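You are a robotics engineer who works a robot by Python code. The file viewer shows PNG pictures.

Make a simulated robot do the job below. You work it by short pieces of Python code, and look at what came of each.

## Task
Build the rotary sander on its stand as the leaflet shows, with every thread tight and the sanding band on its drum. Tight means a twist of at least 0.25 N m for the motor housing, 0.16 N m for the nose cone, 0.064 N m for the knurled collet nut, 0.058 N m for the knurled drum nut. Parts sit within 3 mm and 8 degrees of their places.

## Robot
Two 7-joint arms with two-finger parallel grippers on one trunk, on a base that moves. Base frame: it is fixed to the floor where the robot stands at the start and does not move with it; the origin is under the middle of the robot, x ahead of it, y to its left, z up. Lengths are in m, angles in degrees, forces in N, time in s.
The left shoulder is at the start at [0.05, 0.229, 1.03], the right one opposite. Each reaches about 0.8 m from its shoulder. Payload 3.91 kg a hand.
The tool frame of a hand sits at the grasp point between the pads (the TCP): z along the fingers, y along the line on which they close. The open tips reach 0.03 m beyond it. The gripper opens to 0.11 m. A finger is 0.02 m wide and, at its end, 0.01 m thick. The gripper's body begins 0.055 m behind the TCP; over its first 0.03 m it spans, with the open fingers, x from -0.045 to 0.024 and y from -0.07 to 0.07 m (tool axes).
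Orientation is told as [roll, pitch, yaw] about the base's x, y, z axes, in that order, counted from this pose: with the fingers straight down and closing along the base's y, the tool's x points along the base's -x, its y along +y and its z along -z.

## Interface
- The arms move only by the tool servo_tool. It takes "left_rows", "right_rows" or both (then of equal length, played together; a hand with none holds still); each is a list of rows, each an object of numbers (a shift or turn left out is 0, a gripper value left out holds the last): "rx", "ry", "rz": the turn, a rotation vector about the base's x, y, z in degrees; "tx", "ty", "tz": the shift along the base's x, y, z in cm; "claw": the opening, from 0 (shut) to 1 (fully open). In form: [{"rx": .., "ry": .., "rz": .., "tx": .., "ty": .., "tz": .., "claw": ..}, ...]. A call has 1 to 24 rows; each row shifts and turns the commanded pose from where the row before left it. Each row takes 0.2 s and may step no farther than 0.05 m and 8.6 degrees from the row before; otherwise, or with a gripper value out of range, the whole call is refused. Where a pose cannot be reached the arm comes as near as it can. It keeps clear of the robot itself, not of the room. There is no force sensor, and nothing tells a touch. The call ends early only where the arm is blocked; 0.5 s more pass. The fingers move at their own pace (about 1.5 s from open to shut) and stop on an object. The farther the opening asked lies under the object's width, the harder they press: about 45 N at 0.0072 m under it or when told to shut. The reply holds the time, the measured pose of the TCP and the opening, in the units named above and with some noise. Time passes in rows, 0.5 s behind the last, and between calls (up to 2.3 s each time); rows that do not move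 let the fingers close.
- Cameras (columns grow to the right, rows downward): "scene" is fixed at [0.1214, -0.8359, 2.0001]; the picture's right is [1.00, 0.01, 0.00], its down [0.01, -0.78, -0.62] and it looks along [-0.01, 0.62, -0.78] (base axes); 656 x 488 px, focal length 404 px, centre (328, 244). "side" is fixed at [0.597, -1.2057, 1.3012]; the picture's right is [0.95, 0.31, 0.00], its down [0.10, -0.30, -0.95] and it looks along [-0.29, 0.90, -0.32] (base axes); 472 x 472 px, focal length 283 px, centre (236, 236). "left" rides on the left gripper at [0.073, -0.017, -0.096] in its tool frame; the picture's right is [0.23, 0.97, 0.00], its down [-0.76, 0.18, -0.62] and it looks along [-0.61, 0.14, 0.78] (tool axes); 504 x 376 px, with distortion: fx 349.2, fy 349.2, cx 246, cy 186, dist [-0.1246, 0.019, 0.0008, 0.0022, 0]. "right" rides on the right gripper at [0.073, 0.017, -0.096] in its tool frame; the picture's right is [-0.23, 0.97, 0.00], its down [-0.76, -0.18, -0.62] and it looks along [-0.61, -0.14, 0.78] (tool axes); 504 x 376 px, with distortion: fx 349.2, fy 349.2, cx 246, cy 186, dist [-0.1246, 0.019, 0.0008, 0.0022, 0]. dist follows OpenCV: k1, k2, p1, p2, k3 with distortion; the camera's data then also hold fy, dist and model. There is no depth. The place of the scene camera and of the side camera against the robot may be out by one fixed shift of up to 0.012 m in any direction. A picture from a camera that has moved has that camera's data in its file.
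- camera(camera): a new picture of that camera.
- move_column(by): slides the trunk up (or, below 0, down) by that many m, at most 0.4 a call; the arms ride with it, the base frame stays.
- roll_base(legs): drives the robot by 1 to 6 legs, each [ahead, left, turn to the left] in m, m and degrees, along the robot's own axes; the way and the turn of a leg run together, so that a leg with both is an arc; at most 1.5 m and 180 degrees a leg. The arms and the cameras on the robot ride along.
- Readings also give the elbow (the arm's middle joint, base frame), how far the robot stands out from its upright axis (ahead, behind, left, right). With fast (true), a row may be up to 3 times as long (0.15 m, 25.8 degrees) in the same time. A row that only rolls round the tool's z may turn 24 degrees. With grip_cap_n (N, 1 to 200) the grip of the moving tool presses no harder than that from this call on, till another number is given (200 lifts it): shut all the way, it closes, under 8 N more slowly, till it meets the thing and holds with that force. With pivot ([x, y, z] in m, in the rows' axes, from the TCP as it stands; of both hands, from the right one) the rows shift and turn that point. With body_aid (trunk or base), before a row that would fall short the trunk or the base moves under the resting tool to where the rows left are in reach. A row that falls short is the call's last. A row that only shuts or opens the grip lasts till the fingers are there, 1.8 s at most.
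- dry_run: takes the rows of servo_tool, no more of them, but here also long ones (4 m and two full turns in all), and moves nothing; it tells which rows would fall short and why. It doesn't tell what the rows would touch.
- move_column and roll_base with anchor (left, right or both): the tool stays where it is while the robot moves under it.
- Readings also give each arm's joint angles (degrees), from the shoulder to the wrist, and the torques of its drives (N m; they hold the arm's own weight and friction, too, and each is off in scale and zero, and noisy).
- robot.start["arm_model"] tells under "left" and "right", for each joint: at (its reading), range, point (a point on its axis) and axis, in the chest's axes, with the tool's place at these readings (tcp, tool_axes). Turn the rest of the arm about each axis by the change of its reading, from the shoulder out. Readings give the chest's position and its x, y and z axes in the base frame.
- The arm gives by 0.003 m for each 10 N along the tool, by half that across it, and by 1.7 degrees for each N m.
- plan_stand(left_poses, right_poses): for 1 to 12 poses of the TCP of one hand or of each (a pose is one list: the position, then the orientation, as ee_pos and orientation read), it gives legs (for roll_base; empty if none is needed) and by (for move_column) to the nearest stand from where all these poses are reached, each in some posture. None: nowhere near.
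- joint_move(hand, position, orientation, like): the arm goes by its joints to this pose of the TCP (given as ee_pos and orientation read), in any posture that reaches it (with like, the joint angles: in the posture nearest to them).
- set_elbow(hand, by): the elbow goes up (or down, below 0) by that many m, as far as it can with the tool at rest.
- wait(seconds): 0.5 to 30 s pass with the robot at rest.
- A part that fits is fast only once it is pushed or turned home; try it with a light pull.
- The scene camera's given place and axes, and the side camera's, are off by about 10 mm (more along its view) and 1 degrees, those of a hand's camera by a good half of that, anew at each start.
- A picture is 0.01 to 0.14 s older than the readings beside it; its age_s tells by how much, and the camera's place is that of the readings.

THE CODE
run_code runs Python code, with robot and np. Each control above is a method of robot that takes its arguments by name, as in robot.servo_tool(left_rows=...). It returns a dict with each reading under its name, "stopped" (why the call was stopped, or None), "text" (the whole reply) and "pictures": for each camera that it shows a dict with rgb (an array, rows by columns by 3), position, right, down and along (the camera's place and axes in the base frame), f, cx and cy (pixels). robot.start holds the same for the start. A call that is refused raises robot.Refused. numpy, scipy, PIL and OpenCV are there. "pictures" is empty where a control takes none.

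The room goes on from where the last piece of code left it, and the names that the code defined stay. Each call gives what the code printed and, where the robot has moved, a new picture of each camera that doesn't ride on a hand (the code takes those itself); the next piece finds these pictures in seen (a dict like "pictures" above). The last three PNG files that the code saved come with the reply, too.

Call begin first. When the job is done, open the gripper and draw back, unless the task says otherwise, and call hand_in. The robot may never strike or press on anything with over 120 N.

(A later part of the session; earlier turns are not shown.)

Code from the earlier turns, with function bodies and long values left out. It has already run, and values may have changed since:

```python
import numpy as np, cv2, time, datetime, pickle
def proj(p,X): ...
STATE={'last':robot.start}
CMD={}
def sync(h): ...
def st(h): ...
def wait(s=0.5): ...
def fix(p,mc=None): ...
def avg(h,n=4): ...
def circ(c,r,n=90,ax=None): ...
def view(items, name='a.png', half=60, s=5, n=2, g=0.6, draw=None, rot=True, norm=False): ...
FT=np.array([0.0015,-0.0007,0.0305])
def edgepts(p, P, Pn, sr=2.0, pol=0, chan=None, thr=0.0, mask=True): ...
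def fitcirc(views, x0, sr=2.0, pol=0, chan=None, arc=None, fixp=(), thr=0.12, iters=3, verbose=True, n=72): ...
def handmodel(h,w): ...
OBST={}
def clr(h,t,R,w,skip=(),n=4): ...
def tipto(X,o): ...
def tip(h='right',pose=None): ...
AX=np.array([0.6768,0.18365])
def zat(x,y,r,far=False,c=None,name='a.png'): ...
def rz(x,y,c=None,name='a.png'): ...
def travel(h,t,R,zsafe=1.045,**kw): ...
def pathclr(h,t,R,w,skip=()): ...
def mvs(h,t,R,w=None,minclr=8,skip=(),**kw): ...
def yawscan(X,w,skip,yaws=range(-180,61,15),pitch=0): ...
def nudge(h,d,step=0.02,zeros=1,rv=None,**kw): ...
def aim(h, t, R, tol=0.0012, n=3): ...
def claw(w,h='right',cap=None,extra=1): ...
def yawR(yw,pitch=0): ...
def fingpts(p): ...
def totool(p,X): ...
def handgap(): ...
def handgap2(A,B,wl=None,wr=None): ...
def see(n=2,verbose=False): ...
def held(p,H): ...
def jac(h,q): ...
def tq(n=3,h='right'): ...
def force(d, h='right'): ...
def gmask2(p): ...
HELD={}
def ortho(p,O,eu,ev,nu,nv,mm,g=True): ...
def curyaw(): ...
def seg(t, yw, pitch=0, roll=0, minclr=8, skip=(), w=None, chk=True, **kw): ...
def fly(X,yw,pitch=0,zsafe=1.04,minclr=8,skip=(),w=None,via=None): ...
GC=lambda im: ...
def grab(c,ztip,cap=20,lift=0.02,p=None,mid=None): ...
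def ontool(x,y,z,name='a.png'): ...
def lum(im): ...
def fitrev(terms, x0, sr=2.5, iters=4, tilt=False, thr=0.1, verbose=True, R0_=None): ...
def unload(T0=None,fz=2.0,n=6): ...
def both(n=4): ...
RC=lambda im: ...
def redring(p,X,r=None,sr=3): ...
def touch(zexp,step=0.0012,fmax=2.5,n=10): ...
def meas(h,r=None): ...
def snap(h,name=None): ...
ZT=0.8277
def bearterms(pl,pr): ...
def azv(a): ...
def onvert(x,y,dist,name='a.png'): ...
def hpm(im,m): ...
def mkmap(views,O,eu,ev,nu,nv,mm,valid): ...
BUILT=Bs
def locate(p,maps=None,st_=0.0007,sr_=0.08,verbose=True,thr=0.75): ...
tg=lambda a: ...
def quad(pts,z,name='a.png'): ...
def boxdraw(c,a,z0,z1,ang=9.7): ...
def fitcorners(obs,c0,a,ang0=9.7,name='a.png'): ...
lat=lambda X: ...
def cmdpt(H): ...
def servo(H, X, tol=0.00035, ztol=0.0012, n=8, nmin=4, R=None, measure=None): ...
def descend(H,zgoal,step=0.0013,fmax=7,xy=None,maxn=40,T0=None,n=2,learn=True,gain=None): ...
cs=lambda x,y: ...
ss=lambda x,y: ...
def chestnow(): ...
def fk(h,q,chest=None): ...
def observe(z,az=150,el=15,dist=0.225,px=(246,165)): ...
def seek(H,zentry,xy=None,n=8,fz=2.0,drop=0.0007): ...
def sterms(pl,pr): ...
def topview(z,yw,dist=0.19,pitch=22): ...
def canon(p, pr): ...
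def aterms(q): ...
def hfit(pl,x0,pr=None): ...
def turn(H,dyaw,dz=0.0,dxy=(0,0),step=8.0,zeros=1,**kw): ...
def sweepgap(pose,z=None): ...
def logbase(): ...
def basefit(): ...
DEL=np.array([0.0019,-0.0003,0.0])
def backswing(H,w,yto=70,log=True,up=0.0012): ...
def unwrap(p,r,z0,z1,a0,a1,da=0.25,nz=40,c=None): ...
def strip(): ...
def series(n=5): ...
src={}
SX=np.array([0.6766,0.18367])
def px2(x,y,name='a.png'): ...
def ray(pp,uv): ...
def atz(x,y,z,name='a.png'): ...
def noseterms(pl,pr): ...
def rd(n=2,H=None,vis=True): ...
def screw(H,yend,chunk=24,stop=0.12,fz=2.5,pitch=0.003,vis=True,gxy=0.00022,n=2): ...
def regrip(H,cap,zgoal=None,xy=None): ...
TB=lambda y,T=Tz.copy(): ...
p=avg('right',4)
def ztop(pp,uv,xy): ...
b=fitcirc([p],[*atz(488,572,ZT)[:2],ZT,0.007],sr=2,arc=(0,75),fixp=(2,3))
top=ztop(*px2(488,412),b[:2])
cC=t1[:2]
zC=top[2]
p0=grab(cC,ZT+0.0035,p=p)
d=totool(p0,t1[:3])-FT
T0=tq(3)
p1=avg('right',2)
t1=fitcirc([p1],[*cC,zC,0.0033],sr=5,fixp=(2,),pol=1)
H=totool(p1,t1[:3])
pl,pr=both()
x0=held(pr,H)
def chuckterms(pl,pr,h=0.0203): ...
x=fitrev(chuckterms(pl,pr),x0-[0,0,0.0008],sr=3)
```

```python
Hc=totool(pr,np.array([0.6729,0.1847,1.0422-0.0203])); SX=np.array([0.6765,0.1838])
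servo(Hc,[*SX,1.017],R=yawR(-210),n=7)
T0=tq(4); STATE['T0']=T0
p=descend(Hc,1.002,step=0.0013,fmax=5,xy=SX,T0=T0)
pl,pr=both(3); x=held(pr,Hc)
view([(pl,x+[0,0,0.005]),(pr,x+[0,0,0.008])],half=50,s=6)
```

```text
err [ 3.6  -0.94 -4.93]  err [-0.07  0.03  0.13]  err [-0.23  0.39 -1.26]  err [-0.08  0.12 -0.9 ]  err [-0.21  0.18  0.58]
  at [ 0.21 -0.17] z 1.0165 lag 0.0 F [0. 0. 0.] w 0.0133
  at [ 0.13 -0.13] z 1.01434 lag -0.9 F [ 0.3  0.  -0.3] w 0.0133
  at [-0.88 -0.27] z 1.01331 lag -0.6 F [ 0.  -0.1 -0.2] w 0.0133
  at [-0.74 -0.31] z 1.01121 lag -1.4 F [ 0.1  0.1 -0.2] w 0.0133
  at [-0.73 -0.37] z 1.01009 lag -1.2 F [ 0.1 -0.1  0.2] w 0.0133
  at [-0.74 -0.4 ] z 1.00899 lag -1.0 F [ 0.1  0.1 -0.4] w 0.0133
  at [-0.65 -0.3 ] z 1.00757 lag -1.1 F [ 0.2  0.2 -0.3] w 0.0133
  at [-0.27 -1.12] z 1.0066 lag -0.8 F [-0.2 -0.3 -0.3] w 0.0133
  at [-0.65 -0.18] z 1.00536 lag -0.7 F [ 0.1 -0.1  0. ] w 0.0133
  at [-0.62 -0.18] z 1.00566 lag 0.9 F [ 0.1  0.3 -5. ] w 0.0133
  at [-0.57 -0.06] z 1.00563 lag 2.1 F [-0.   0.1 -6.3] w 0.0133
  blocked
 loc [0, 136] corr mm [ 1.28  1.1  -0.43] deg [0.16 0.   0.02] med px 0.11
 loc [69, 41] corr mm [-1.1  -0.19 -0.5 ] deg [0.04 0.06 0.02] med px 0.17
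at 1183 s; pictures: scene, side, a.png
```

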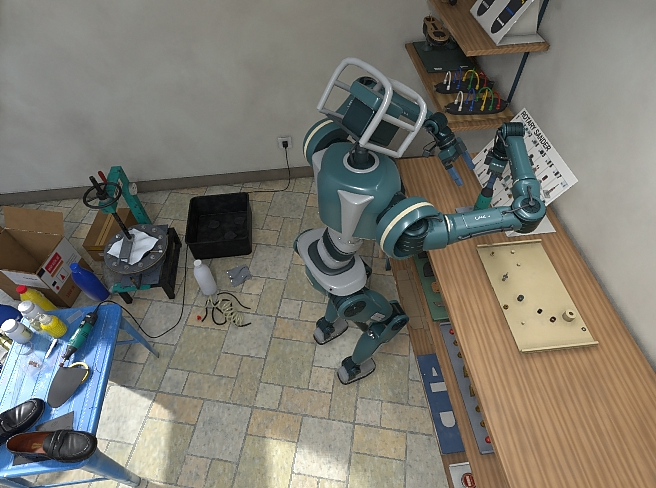

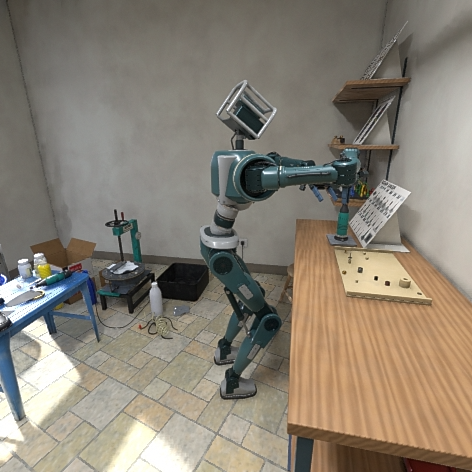

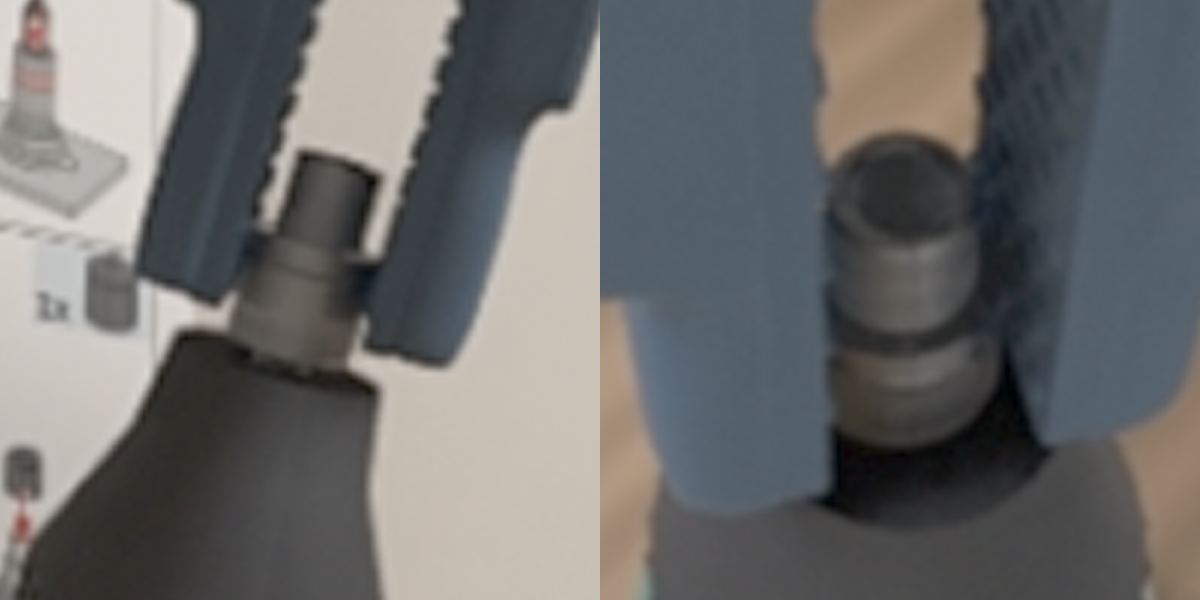

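```python
p=descend(Hc,1.002,step=0.0013,fmax=13,xy=SX,T0=T0,learn=False)
pl1,pr1=both(3)
unload(fz=1.0)
TB=lambda y,T=T0.copy(): T
rd(2,Hc)
for a in (-6,-6,-6,6,6,6):
    turn(Hc-DEL,a,zeros=0); rd(1,Hc)
pl,pr=both(3); x=held(pr,Hc)
view([(pl1,x+[0,0,0.005]),(pl,x+[0,0,0.005])],half=50,s=6)
```

```text
at [-0.6 -0.1] z 1.00566 lag 0.0 F [0. 0. 0.] w 0.0133
  at [-0.59  0.03] z 1.00564 lag 1.3 F [-0.   0.3 -8.2] w 0.0133
  at [-0.64  0.29] z 1.0055 lag 2.4 F [-0.2  0.1 -9.7] w 0.0133
  at [-0.95 -0.05] z 1.00365 lag 1.9 F [-0.5 -0.1 -9.7] w 0.0134
  at [-0.76 -0.52] z 1.00273 lag 2.3 F [ -0.3  -0.2 -10.9] w 0.0133
  at [-0.85 -0.36] z 1.00169 lag 2.5 F [  0.   -0.1 -10.7] w 0.0134
  reached
 loc [0, 133] corr mm [ 0.61  0.29 -0.01] deg [ 0.01 -0.07  0.04] med px 0.1
 loc [73, 31] corr mm [-1.63 -0.04  0.19] deg [-0.01  0.08  0.06] med px 0.17
  unload F [-0.1 -0.2 -9.9]
  unload F [-0.1 -0.2 -6.5]
  unload F [-0.1 -0.1 -4.6]
  unload F [-0.3  0.3 -0. ]
-210 F [-0.3  0.4  0.3] twist -0.010 0.010 [  -1.6    1.5 1000.5] vis [  -1.13    0.75 1001.51] w 0.0134
-216 F [ 0.1 -0.7 -0.3] twist 0.040 0.040 [  -0.1    0.5 1001.5] vis [  -0.9     0.08 1001.56] w 0.0134
-222 F [-0.9  0.1 -2.1] twist 0.020 0.020 [  -0.8    0.5 1001.1] vis [  -1.46    0.15 1001.51] w 0.0134
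-228 F [-0.4 -0.1 -0.4] twist 0.020 0.020 [  -0.6    0.4 1001.1] vis [  -1.35    0.26 1001.54] w 0.0134
-222 F [ 0.  -0.  -0.6] twist -0.050 -0.050 [  -0.7    0.5 1001.1] vis [  -0.98    0.12 1001.5 ] w 0.0134
-216 F [-0.1 -0.2 -0.4] twist -0.030 -0.030 [  -0.7    0.5 1001.1] vis [  -0.91    0.12 1001.53] w 0.0134
-210 F [-0.1 -0.  -0.4] twist -0.010 -0.010 [  -0.8    0.4 1001.1] vis [  -1.05    0.06 1001.57] w 0.0134
 loc [0, 141] corr mm [ 0.75  0.79 -0.59] deg [-0.01  0.    0.07] med px 0.11
 loc [70, 42] corr mm [-0.8   0.13  0.7 ] deg [ 0.06  0.09 -0.28] med px 0.21
at 1197 s; pictures: scene, side, a.png
```

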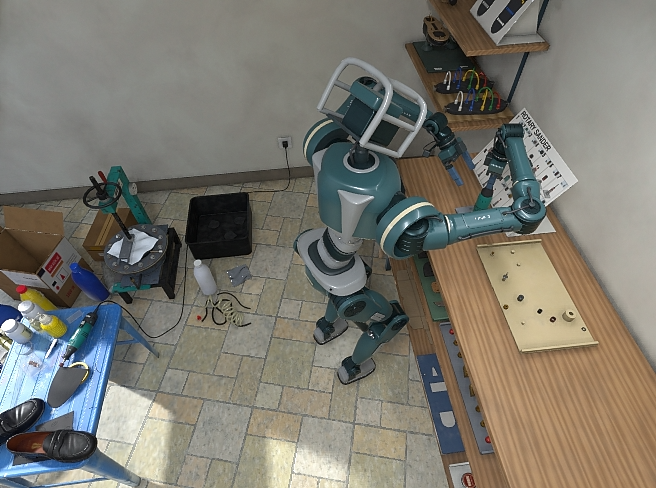

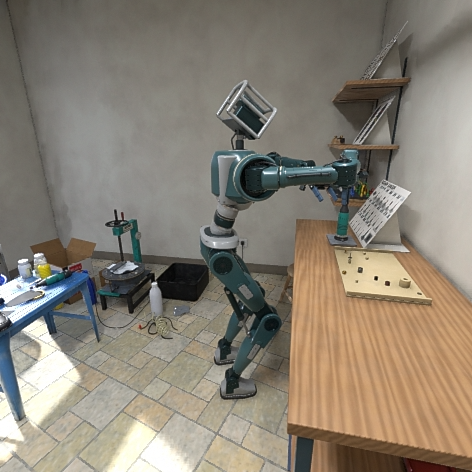

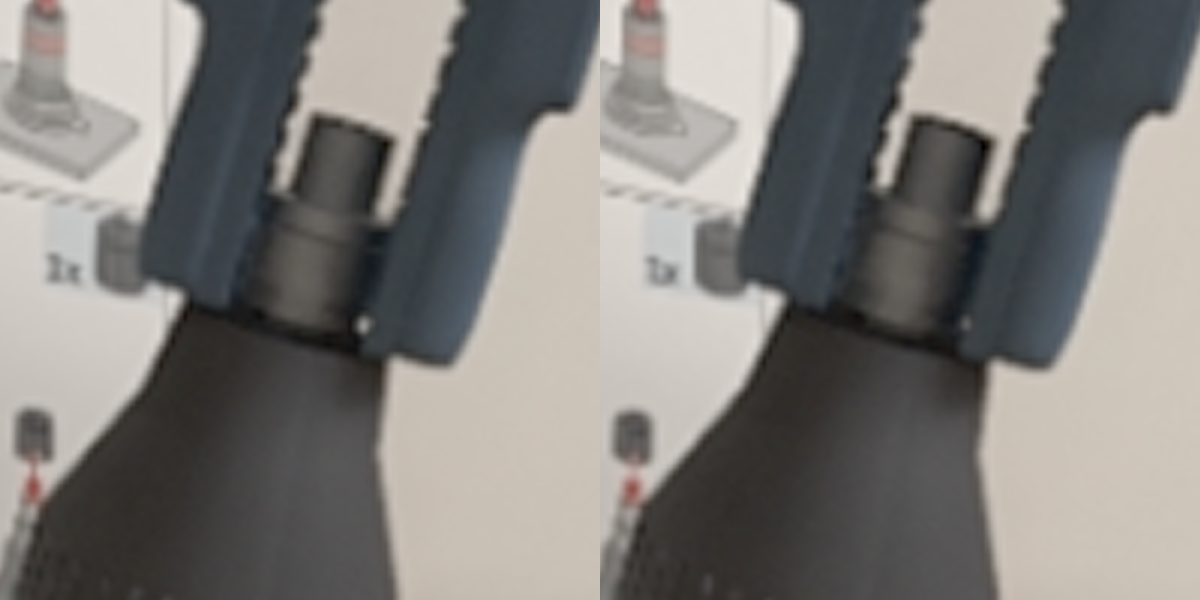

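```python
def chfit(pl,z0,xy=None):
    xy=SX if xy is None else xy
    T=[(pl,'c',0,0.0044,(120,180),1),(pl,'s',(-0.006,-0.0015),0.0048,1,1),(pl,'s',(-0.006,-0.0015),0.0048,-1,1)]
    x=np.array([*xy,z0]); 
    # height only, from the far top edge
    best=[]
    for it in range(3):
        P=circ(x,0.0044,72); uv,N,E,ok=edgepts(pl,P,circ(x+[0,0,0.0003],0.0046,72),4 if it==0 else 1.5,1,None,0.1)
        c=fix(pl)['position']-x; a=np.abs((np.arange(72)*5-np.degrees(np.arctan2(c[1],c[0]))+180)%360-180); ok&=a>125
        U0=proj(fix(pl),P); U1=proj(fix(pl),P+[0,0,0.001])
        x[2]+=np.median(((uv-U0)*N).sum(1)[ok]/((U1-U0)*N).sum(1)[ok])*0.001
    return x[2]
print('chuck top',chfit(pl1,1.0259),chfit(pl,1.0259))
L=[]
for i in range(3):
    nudge('right',[0,0,0.0014]); F=force(tq(2)-T0); pl,pr=both(2); print('F',F.round(1),'hand',held(pr,Hc)[2].round(5),'chuck top',chfit(pl,1.0259+0.0007*(i+1))); L.append((pl,x+[0,0,0.007]))
    if F[2]>4: break
view(L,half=40,s=5,n=3)
```

```text
chuck top 1.0261435053565684 1.0260619559924404
 loc [0, 141] corr mm [ 0.74  0.83 -0.59] deg [-0.01 -0.    0.07] med px 0.11
 loc [70, 40] corr mm [-1.05  0.1   0.76] deg [0.05 0.05 0.03] med px 0.16
F [-0.   0.   2.3] hand 1.00193 chuck top 1.0263169997865815
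 loc [0, 137] corr mm [ 0.77  0.86 -0.67] deg [-0.01 -0.    0.06] med px 0.1
 loc [75, 22] corr mm [-1.71  0.9   0.13] deg [0.06 0.1  0.02] med px 0.16
F [-0.9  0.1  2.1] hand 1.0032 chuck top 1.0276235284333057
 loc [0, 139] corr mm [ 0.76  0.84 -0.65] deg [-0.01 -0.    0.06] med px 0.1
 loc [72, 12] corr mm [-2.04  0.79  0.54] deg [0.03 0.09 0.04] med px 0.18
F [-0.   0.1  1.8] hand 1.00477 chuck top 1.0292112898842307
at 1200 s; pictures: scene, side, a.png
```

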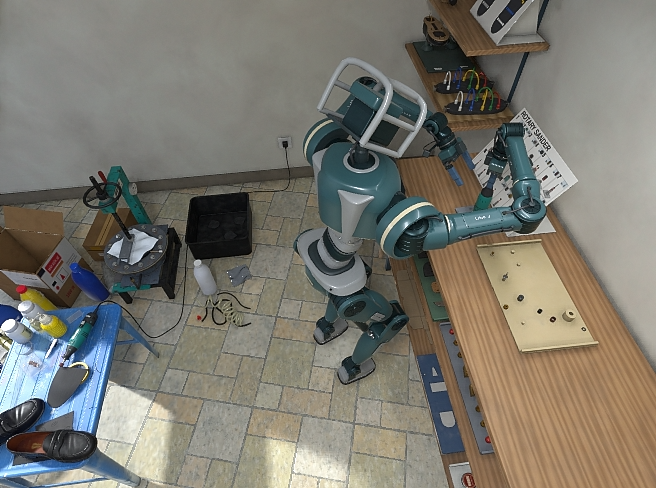

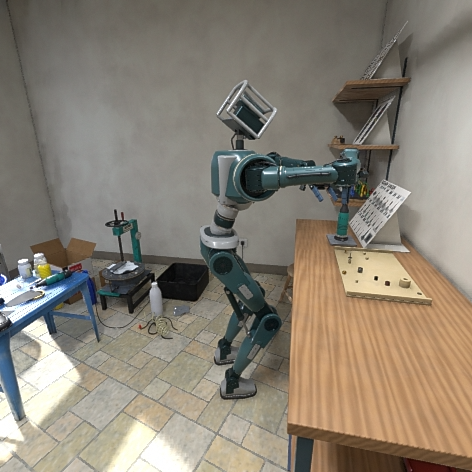

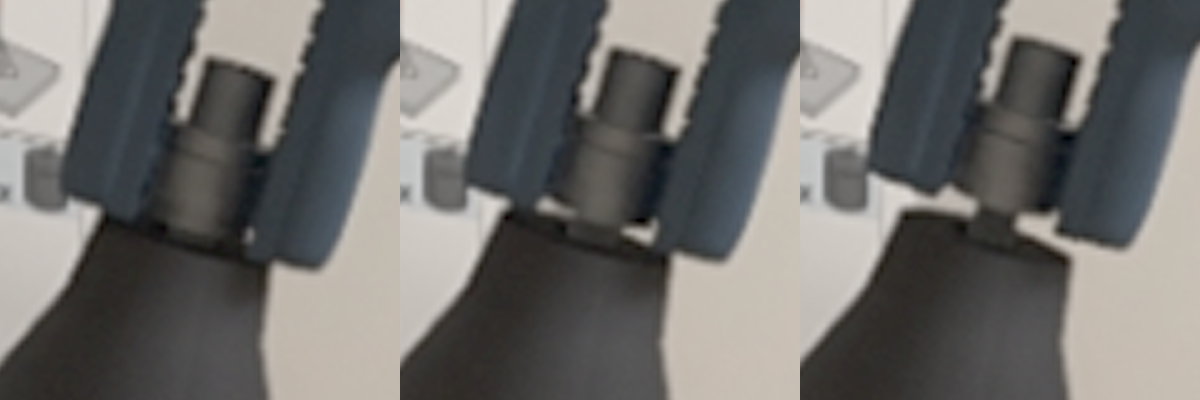

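```python
print('hold',force(tq(5)-T0).round(2), (tq(5)-T0).round(2))
for i in range(5):
    nudge('right',[0,0,-0.0013]); T=tq(3)-T0; F=force(T); pl,pr=both(2); z=held(pr,Hc)[2]; print('F',F.round(1),T.round(2),'hand',z.round(5),'chuck top',chfit(pl,max(1.026,z+0.0244)))
    if F[2]<-3: break
```

```text
hold [-0.02  0.02  1.74] [ 0.47 -0.08  0.79  0.04 -0.02 -0.   -0.01]
 loc [0, 138] corr mm [ 0.75  0.84 -0.65] deg [-0.01 -0.    0.07] med px 0.1
 loc [71, 26] corr mm [-1.45  0.87  0.36] deg [0.07 0.06 0.03] med px 0.15
F [0.  0.  1.9] [ 0.58 -0.04  0.86  0.05 -0.02 -0.01 -0.01] hand 1.00399 chuck top 1.0285089690951652
 loc [0, 141] corr mm [ 0.82  0.83 -0.57] deg [-0.01 -0.    0.06] med px 0.1
 loc [70, 35] corr mm [-1.57 -0.3  -0.43] deg [ 0.02  0.08 -0.01] med px 0.17
F [-1.1  0.   0.9] [ 0.1  -0.32  0.44  0.54  0.23  0.   -0.02] hand 1.00159 chuck top 1.026
 loc [0, 141] corr mm [ 0.77  0.76 -0.62] deg [-0.01  0.    0.07] med px 0.11
 loc [70, 35] corr mm [-1.57 -0.28 -0.44] deg [ 0.04  0.07 -0.01] med px 0.17
F [-0.5 -0.  -0.3] [-0.28 -0.54  0.01  0.25  0.08  0.02 -0.01] hand 1.00161 chuck top 1.0260109468453371
 loc [0, 139] corr mm [ 0.74  0.79 -0.61] deg [-0.01 -0.01  0.07] med px 0.11
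 loc [74, 33] corr mm [-1.62  0.04  0.39] deg [0.03 0.06 0.01] med px 0.18
F [-0.4 -0.8 -3. ] [-1.39  0.16 -1.12  0.36  0.09  0.19 -0.03] hand 1.00159 chuck top 1.026
 loc [0, 141] corr mm [ 0.8   0.8  -0.55] deg [-0.02  0.    0.07] med px 0.1
 loc [73, 38] corr mm [-1.55 -0.    0.44] deg [0.03 0.07 0.01] med px 0.17
F [-0.2 -0.3 -7. ] [-2.62 -0.49 -2.76  0.31  0.06  0.08 -0.  ] hand 1.00162 chuck top 1.0260185463209892
at 1212 s; pictures: scene, side
```

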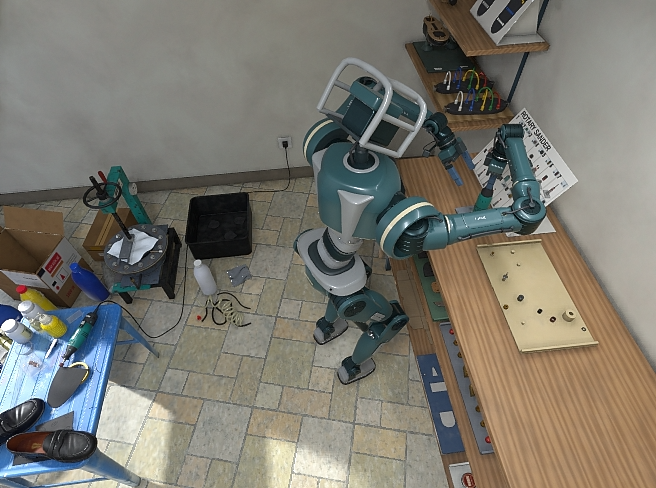

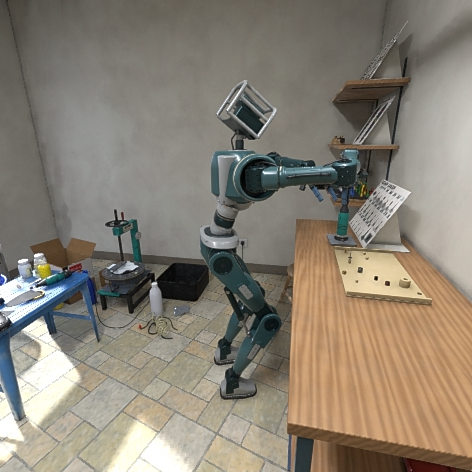

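```python
unload(fz=0.5)
claw(0.028,extra=1); HELD['right']=[]
BUILT.append((0.0075,1.004,1.018)); BUILT.append((0.0055,1.016,1.027))
nudge('right',[0,0,0.032],step=0.012)
pl,pr=both(4); print('chuck top',chfit(pl,1.026))
x=fitrev(chuckterms(pl,pr)[2:]+[(pr,'c',0,0.0033,(0,180),0),(pr,'c',0,0.0049,(100,180),0)],[*SX,1.026],sr=2)
view([(pl,x[:3]-[0,0,0.01]),(pr,x[:3]-[0,0,0.005])],half=40,s=8,name='b.png')
claw(0.0,cap=20,extra=1)
servo(FT,[*x[:2],1.0295],R=yawR(-210),n=3,nmin=2,tol=0.001)
T0=tq(4); STATE['T0']=T0
p=descend(FT,1.020,step=0.0015,fmax=24,xy=x[:2],T0=T0,learn=False)
pl,pr=both(3)
view([(pl,x[:3]-[0,0,0.01])],half=40,s=8)
unload(fz=0.5); nudge('right',[0,0,0.008])
pl,pr=both(3); print('chuck top',chfit(pl,1.026))
```

```text
unload F [-0.3 -0.3 -6.8]
  unload F [-0.3 -0.4 -3. ]
  unload F [-0.1 -0.3  2.1]
 loc [0, 138] corr mm [ 0.78  0.72 -0.57] deg [-0.01 -0.    0.07] med px 0.1
 loc [57, 54] corr mm [-1.2  -0.34  0.32] deg [0.01 0.   0.06] med px 0.17
chuck top 1.0261621828418925
fit [0.6765 0.183  1.0262] tilt [0. 0.] [(1, 1.13), (24, -0.0), (12, -0.25), (12, -0.25), (12, 0.12), (12, 0.0), (65, 0.14), (32, -0.23)]
  err [-0.13 -0.82 -9.52]  err [0.62 0.4  0.34]  err [-0.2   0.68 -0.53]
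  at [ 0.21 -0.62] z 1.03035 lag -0.0 F [0. 0. 0.] w 0.0
  at [0.12 0.84] z 1.02902 lag 0.2 F [ 0.1  0.3 -0.7] w 0.0
  at [-0.01 -0.03] z 1.02757 lag 0.2 F [-0.   0.1 -0.1] w 0.0
  at [-0.2   0.38] z 1.02744 lag 1.6 F [ 0.1  0.3 -4.2] w 0.0
  at [-0.13  0.52] z 1.02735 lag 3.0 F [ 0.1  0.2 -5.9] w 0.0
  at [0.47 0.07] z 1.02734 lag 4.5 F [ 0.2  0.1 -9.7] w 0.0
  at [0.22 0.63] z 1.02728 lag 5.9 F [  0.1   0.1 -13.4] w 0.0
  at [0.31 0.22] z 1.02735 lag 7.5 F [  0.3   0.1 -17.3] w 0.0
  at [-0.22 -0.01] z 1.02732 lag 9.0 F [  0.3   0.2 -19. ] w 0.0
  at [-0.13  0.07] z 1.02731 lag 10.5 F [  0.7   0.3 -22.8] w 0.0
STOPPED/SHORT None 0.012160419505204504 0.9427335949382424 t: 1231.8
left_ee_pos: [0.5859, 0.241, 1.0332]
left_orientation: [-9.0, -46.0, -27.9]
left_gripper_width: 0.1101
left_joint angles: [94.6, 36.1, -93.8, 109.8, -90.3, 41.2, -166.6]
left_joint torques: [11.72, 0.7, 6.81, 0.43, -0.02, -0.75, 0.06]
left_elbow: [0.2503, 0.5192, 1.1714]
right_ee_pos: [0.6758, 0.183, 1.0569]
right_orientation: [-0.7, 0.1, 149.9]
right_gripper_width: 0.0
right_joint angles: [96.3, 26.4, -82.5, 83.2, -85.9, 100.4, 117.7]
right_joint torques: [3.28, 0.59, -0.02, -0.33, -0.26, -0.09, 0.03]
right_elbow: [0.6476, -0.113, 1.1892]
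right joints allow a turn about the tool's z of: [50.0, -290.0]
trunk travel left (down, up): [-0.374, 0.129]
robot x, y, heading: [0.1822, 0.0258, 30.0]
stands out: [0.569, 0.295, 0.455, 0.414]
chest position: [0.1787, 0.023, 1.1541]
chest axes: [[0.8655, 0.5009, 0.002], [-0.5009, 0.8655, -0.0004], [-0.0019, -0.0006, 1.0]]
Traceback (most recent call last):
  File "code162", line 11, in <module>
    p=descend(FT,1.020,step=0.0015,fmax=24,xy=x[:2],T0=T0,learn=False)
Short
at 1232 s; pictures: scene, side, b.png
```

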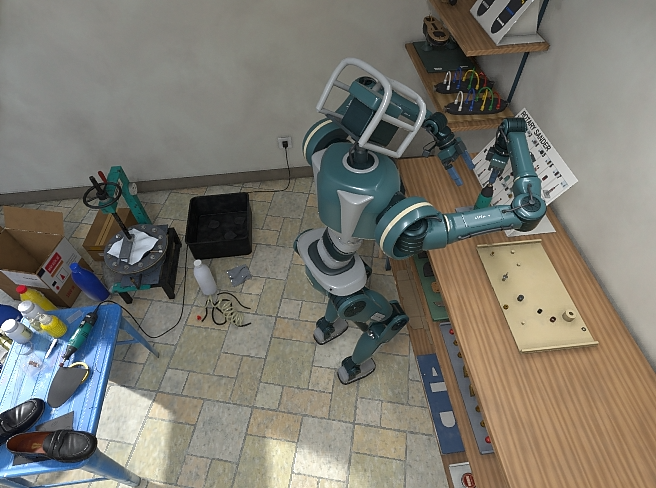

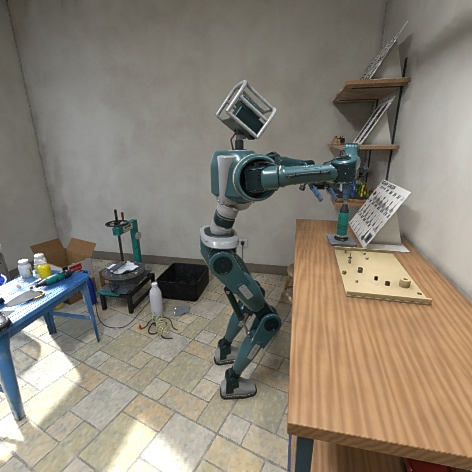

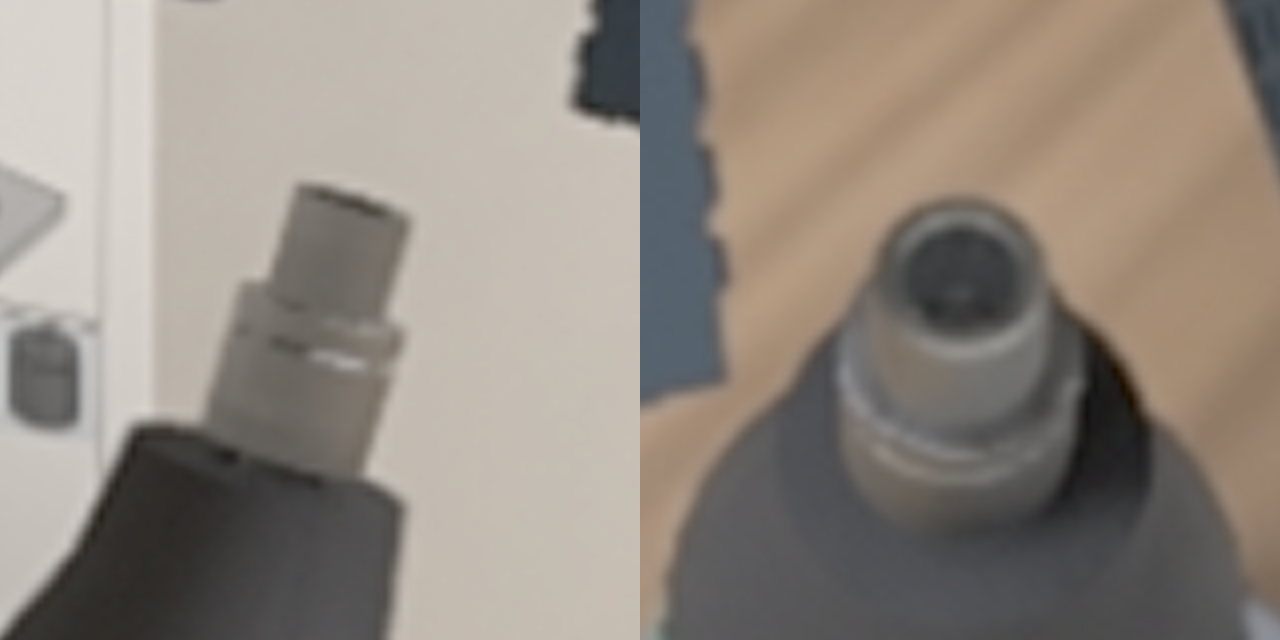

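```python
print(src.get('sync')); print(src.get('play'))
r=robot.servo_tool(right_rows=[dict(tz=1.0),dict(tz=1.0),dict(tz=0.8),{}]); STATE['last']=r
wait(0.5); sync('right'); st('right')
claw(0.028)
pl,pr=both(4); print('chuck top',chfit(pl,1.026))
x=fitrev(chuckterms(pl,pr)[3:]+[(pr,'c',0,0.0033,(0,180),0),(pr,'c',0,0.0049,(100,180),0)],[*SX,1.026],sr=2)
view([(pl,x[:3]-[0,0,0.01]),(pr,x[:3]-[0,0,0.005])],half=40,s=8)
```

```text
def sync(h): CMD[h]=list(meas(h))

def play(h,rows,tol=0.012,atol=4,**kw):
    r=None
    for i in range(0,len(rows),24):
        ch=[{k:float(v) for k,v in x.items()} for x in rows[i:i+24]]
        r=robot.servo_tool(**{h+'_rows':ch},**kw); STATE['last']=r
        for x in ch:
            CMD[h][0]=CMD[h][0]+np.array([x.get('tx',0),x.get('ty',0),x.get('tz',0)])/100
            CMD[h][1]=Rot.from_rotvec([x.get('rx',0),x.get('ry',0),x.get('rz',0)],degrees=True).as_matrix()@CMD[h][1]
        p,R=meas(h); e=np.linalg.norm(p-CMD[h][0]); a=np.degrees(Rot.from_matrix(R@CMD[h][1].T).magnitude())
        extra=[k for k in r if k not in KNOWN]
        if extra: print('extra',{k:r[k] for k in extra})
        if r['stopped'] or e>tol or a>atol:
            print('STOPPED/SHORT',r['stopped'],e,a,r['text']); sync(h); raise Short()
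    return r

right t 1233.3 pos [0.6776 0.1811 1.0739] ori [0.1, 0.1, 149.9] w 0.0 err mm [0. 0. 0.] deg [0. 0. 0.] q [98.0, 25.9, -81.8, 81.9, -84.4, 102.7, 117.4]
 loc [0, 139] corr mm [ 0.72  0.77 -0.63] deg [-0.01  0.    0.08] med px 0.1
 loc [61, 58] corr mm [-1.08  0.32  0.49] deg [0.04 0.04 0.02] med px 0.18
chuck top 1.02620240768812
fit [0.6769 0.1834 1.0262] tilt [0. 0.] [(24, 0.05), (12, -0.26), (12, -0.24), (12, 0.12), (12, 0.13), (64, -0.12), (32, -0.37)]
at 1234 s; pictures: scene, side, a.png
```

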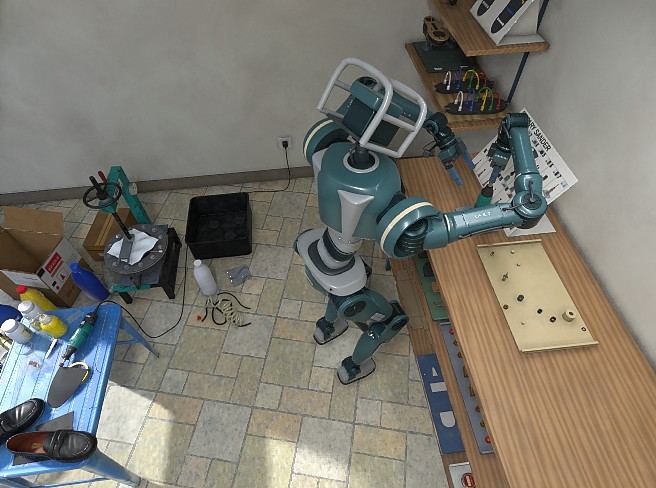

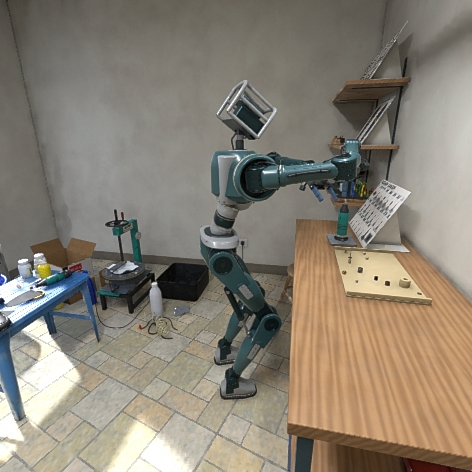

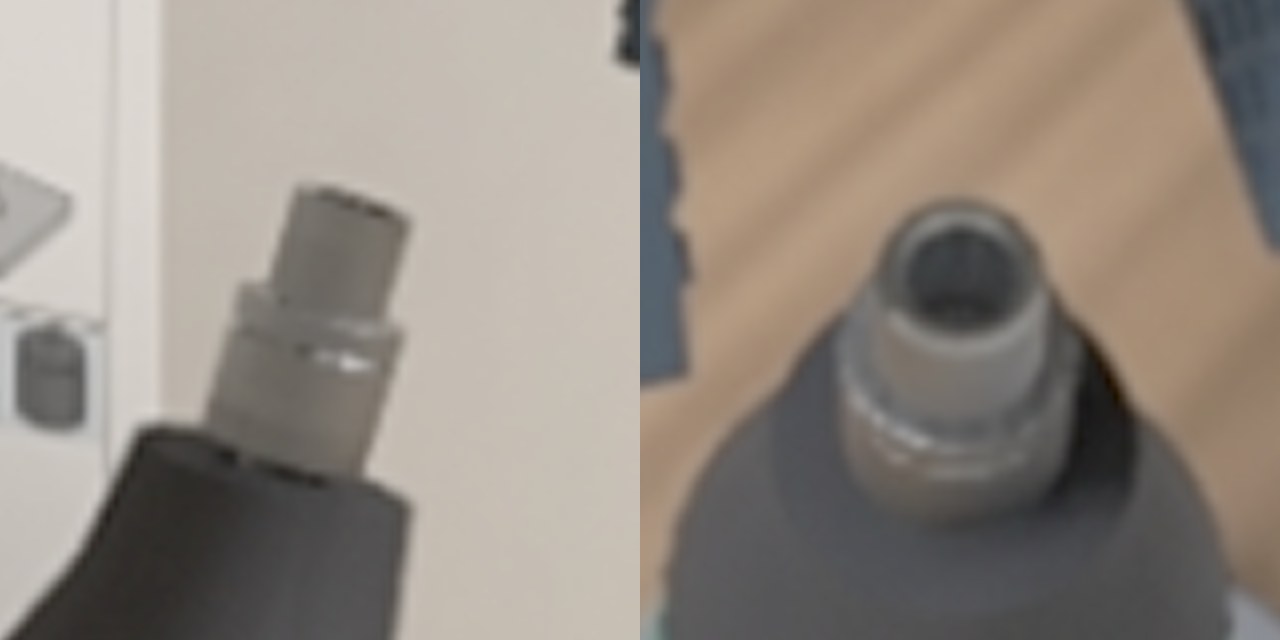

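```python
CX=np.array([0.6768,0.1834]); OBST['spindle']=(AX[0],AX[1],0.0075,1.027)
c=OBST['collet']; print(c)
yawscan([c[0],c[1],ZT+0.008],0.02,('collet',),yaws=range(-255,-149,15))
fly([c[0],c[1],0.86],-210,zsafe=1.085,w=0.02,skip=('collet',))
p=avg('right',4); pA=p
view([(p,np.array([c[0],c[1],0.838]))],half=50,s=9,g=0.6,draw=[circ([c[0],c[1],ZT],0.005,n=24)])
```

```text
(0.695, 0.015, 0.006, 0.845)
-255 [(18.7, 'fing', 'rimN28'), (19.4, 'fing', 'rimN29'), (19.6, 'fing', 'rimN27')] ik 0.0 [  77.   56.  -91.  105. -100.   80.  154.]
-240 [(14.3, 'fing', 'rimN29'), (14.8, 'fing', 'rimN28'), (15.9, 'fing', 'rimN30')] ik 0.0 [  77.   56.  -91.  105. -100.   80.  139.]
-225 [(11.3, 'fing', 'rimN30'), (11.4, 'fing', 'rimN29'), (13.5, 'fing', 'rimN31')] ik 0.0 [  77.   56.  -91.  105. -100.   80.  124.]
-210 [(9.6, 'fing', 'rimN30'), (9.7, 'fing', 'rimN31'), (12.0, 'fing', 'rimN29')] ik 0.0 [  77.   57.  -91.  105. -100.   80.  109.]
-195 [(9.4, 'fing', 'rimN31'), (9.5, 'fing', 'rimN32'), (11.4, 'fing', 'rimN30')] ik 0.0 [  77.   57.  -91.  105. -100.   80.   94.]
-180 [(10.7, 'fing', 'rimN32'), (11.0, 'fing', 'rimN33'), (11.4, 'fing', 'rimN31')] ik 0.0 [  77.   57.  -91.  105. -100.   80.   79.]
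-165 [(10.0, 'fing', 'rimN30'), (10.9, 'fing', 'rimN31'), (11.2, 'fing', 'rimN29')] ik 0.0 [  77.   57.  -91.  105. -100.   80.   64.]
-150 [(9.0, 'fing', 'rimN31'), (10.1, 'fing', 'rimN30'), (10.6, 'fing', 'rimN32')] ik 0.0 [  77.   57.  -91.  105. -100.   80.   49.]
right t 1240.4 pos [0.6927 0.0135 0.8898] ori [-0.2, 0.0, 149.9] w 0.02 err mm [0. 0. 0.] deg [ 0.2 -0.1 -0.1] q [81.5, 57.1, -93.3, 106.3, -97.5, 81.2, 110.0]
at 1240 s; pictures: scene, side, a.png
```

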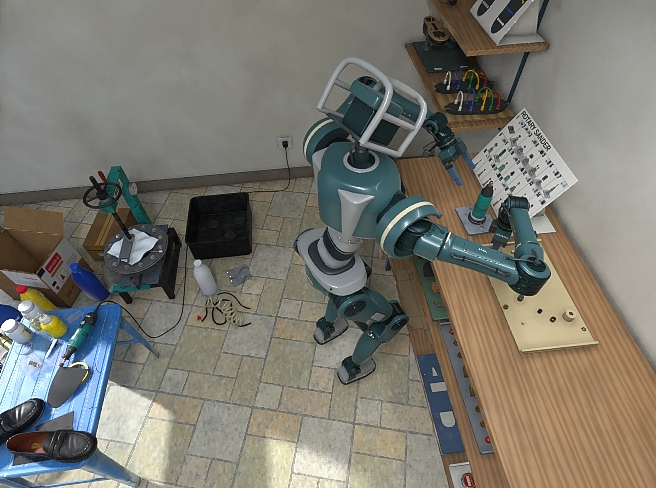

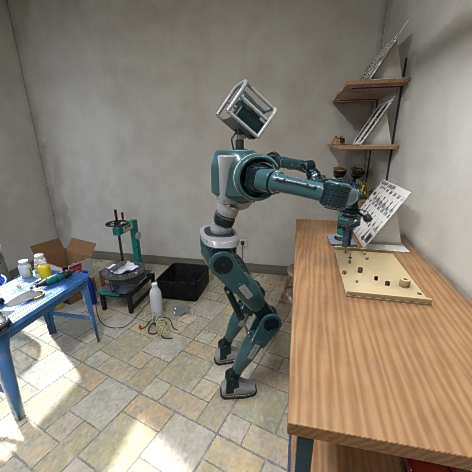

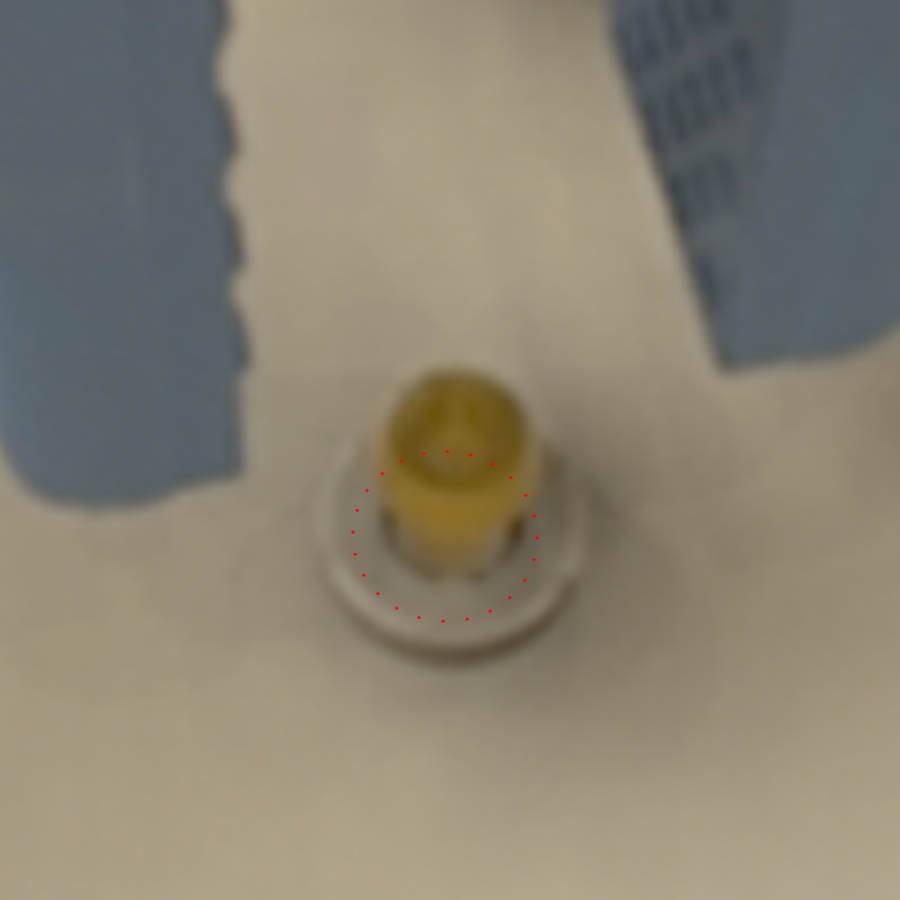

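```python
R=meas('right')[1]
claw(0.05)
t0=CMD['right'][0].copy()
print(clr('right',t0+R@np.array([0.05,0,0.0]),R,0.05,()))
mvs('right',t0+R@np.array([0.05,0,0.0]),yawR(-210),w=0.05,minclr=8); wait(0.5)
pB=avg('right',4)
cc=np.array([0.6956,0.0152])
view([(pA,np.array([*cc,0.836])),(pB,np.array([*cc,0.836]))],half=32,s=10,g=0.6)
```

```text
[(25.7, 'fing', 'peg3'), (34.0, 'fing', 'rimN23'), (34.3, 'fing', 'rimN22'), (34.7, 'fing', 'rimN24')]
at 1243 s; pictures: scene, side, a.png
```

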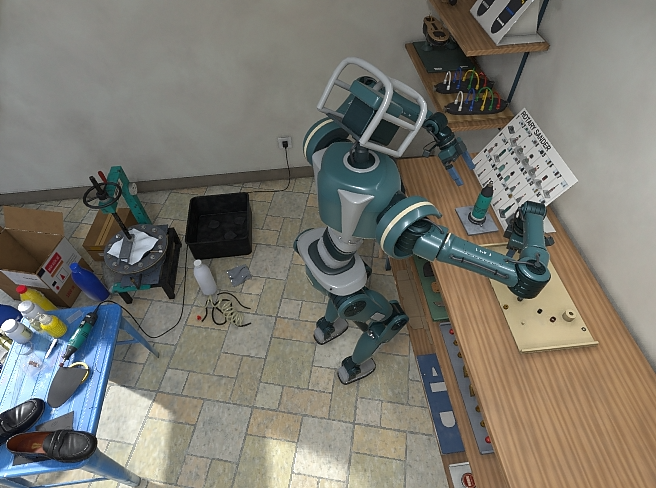

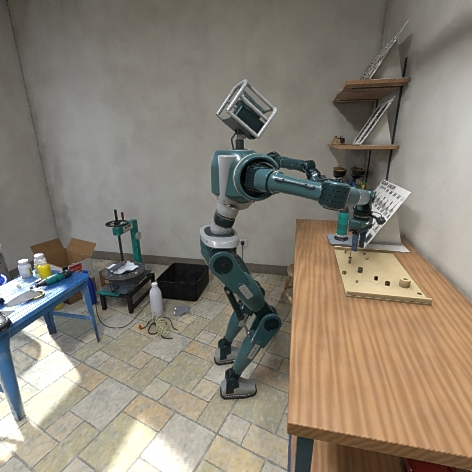

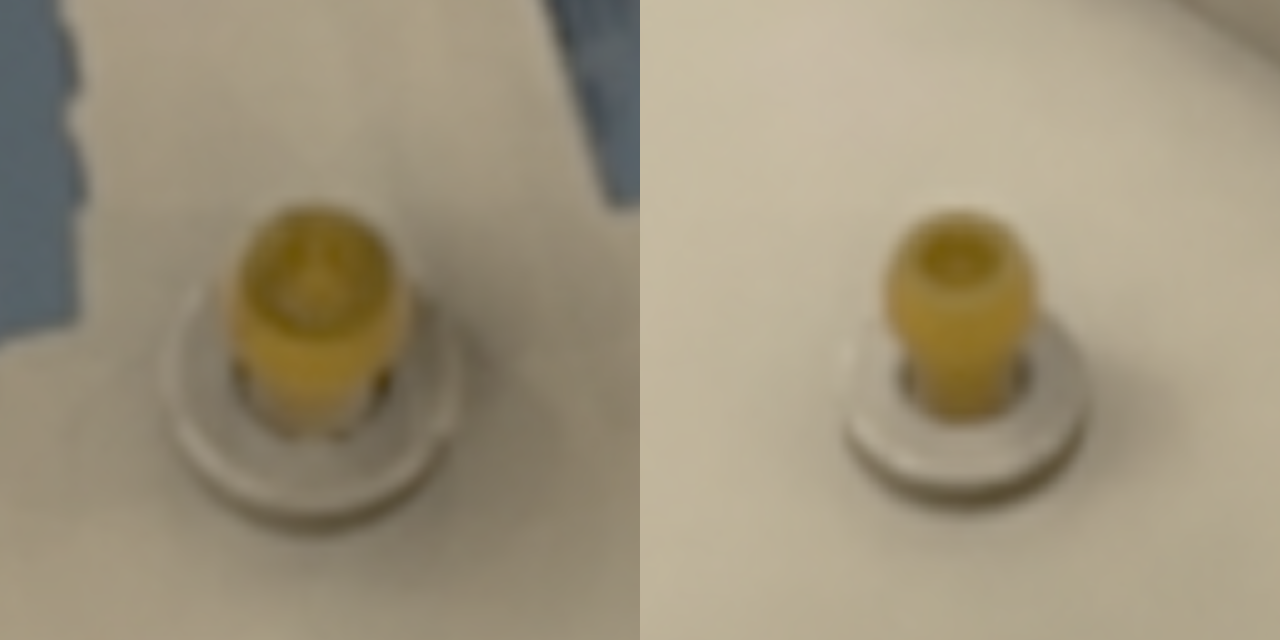

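```python
def tri2(a,b):
    A=np.zeros((3,3)); B=np.zeros(3)
    for x_,y_ in (a,b):
        o,d=ray(*px2(x_,y_)); d=d/np.linalg.norm(d); M=np.eye(3)-np.outer(d,d); A+=M; B+=M@o
    return np.linalg.solve(A,B)
s=tri2((312,378),(965,385)); t=tri2((318,272),(960,257)); print(s,t)
for k,pp in enumerate((pA,pB)):
    b=fitcirc([pp],[*cc,ZT,0.0068],sr=3,arc=(0,60),fixp=(2,3),pol=1)
    print(ztop(*px2(*[(312,378),(965,385)][k]),b[:2]),ztop(*px2(*[(318,272),(960,257)][k]),b[:2]),ztop(*px2(*[(320,310),(960,297)][k]),b[:2]))
print(np.linalg.norm(atz(230,310,0.8385)-atz(412,310,0.8385)),np.linalg.norm(atz(886,297,0.8385)-atz(1036,297,0.8385)),np.linalg.norm(atz(914,385,0.831)-atz(1012,385,0.831)))
```

```text
[0.6959 0.0149 0.8306] [0.6958 0.015  0.8415]
circle [0.6958 0.0146 0.8277 0.0068] n 24 med px 0.1
[0.6959 0.0147 0.8308] [0.6958 0.0146 0.842 ] [0.696  0.0148 0.8382]
circle [0.6958 0.0151 0.8277 0.0068] n 24 med px 0.01
[0.6959 0.0152 0.8304] [0.6959 0.0152 0.8416] [0.6958 0.0151 0.8382]
0.008397078630429303 0.008124038276863147 0.005468384765901614
at 1243 s; pictures: none, as the robot has not moved
```

```python
cL=np.array([0.6958,0.0149])
claw(0.02)
seg(tipto([*cL,0.853],yawR(-210))[0],-210,skip=('collet',))
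p=avg('right',3)
def sock(p,c): return fitcirc([p],[*c,ZT,0.0068],sr=4,arc=(0,55),fixp=(2,3),pol=1)
YC=lambda im: np.sqrt(np.clip(im[...,2],0,None)+2)
def colfit(p,X): return fitcirc([p],[*X,0.0041],sr=4,arc=(60,180),pol=1,chan=YC,fixp=(2,3))
b=sock(p,cL); h=colfit(p,[*b[:2],0.8388])
p0=grab(b[:2],0.8372,p=p)
b=sock(p0,b[:2]); d=totool(p0,[*b[:2],0.8417])-FT; print(d*1000)
view([(p,np.array([*cL,0.836])),(p0,np.array([*cL,0.836]))],half=45,s=7,draw=[circ([*b[:2],0.8417],0.003,n=12),circ([*b[:2],ZT],0.0068,n=24)])
```

```text
circle [0.6957 0.0148 0.8277 0.0068] n 22 med px 0.02
circle [0.6954 0.016  0.8388 0.0041] n 30 med px 0.24
tip [0.6969 0.0144 0.8374]
circle [0.6951 0.0163 0.8277 0.0068] n 22 med px 0.11
[-2.5314 -0.6302 -4.2827]
at 1248 s; pictures: scene, side, a.png
```

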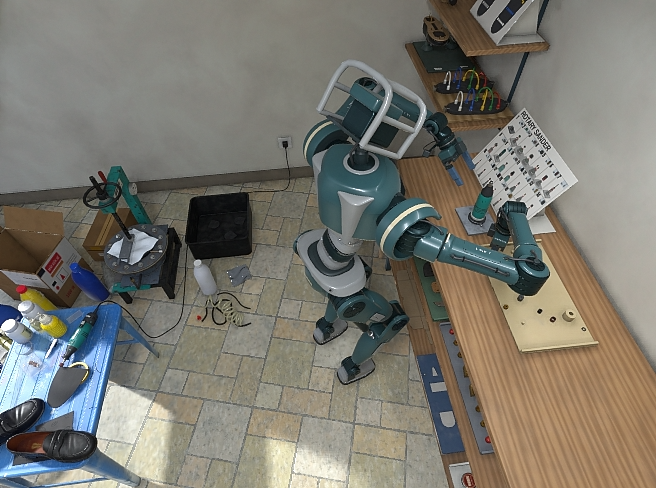

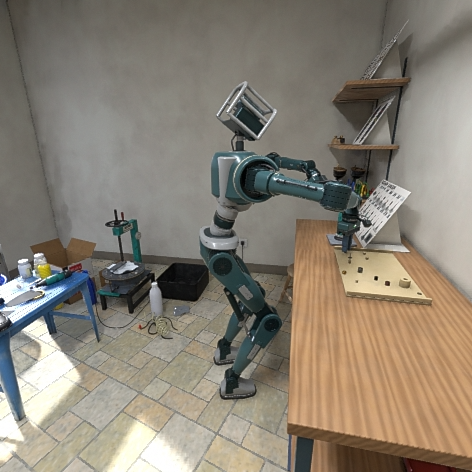

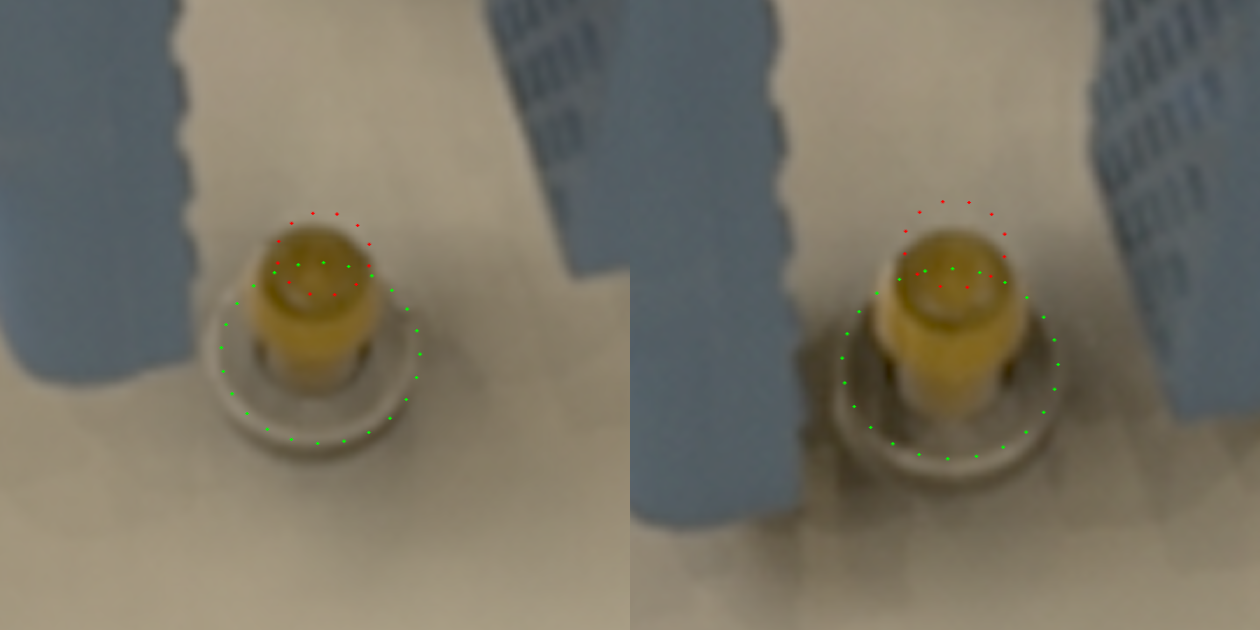

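```python
nudge('right',meas('right')[1]@np.array([0,-0.0008,0.0]))
p0=avg('right',2)
h=fitcirc([p0],[*cL,0.8417,0.0037],sr=3,arc=(110,180),pol=1,chan=YC,fixp=(2,3)); print((totool(p0,h[:3])-FT)*1000, tip(pose=p0['tcp']))
T0=tq(3)
claw(0.0,cap=15,extra=2); print(force(tq()-T0)); st('right')
p1=avg('right',2)
nudge('right',[0,0,0.008],step=0.003); nudge('right',[0,0,0.015],step=0.007)
p2=avg('right',2)
H=FT+np.array([0,0,-0.0044])
view([(p1,held(p1,H)),(p2,held(p2,H))],half=45,s=7)
```

```text
circle [0.6971 0.0141 0.8417 0.0037] n 28 med px 0.24
[ 0.4544  0.3459 -4.2406] [0.6969 0.0147 0.8375]
[ 0.0193  0.0205 -0.2279]
right t 1251.8 pos [0.6958 0.0147 0.8674] ori [-0.2, 0.0, 149.9] w 0.0076 err mm [2.3 0.7 0.8] deg [ 0.2 -0.1 -0.1] q [82.3, 56.3, -97.0, 105.2, -97.8, 78.1, 110.0]
at 1254 s; pictures: scene, side, a.png
```

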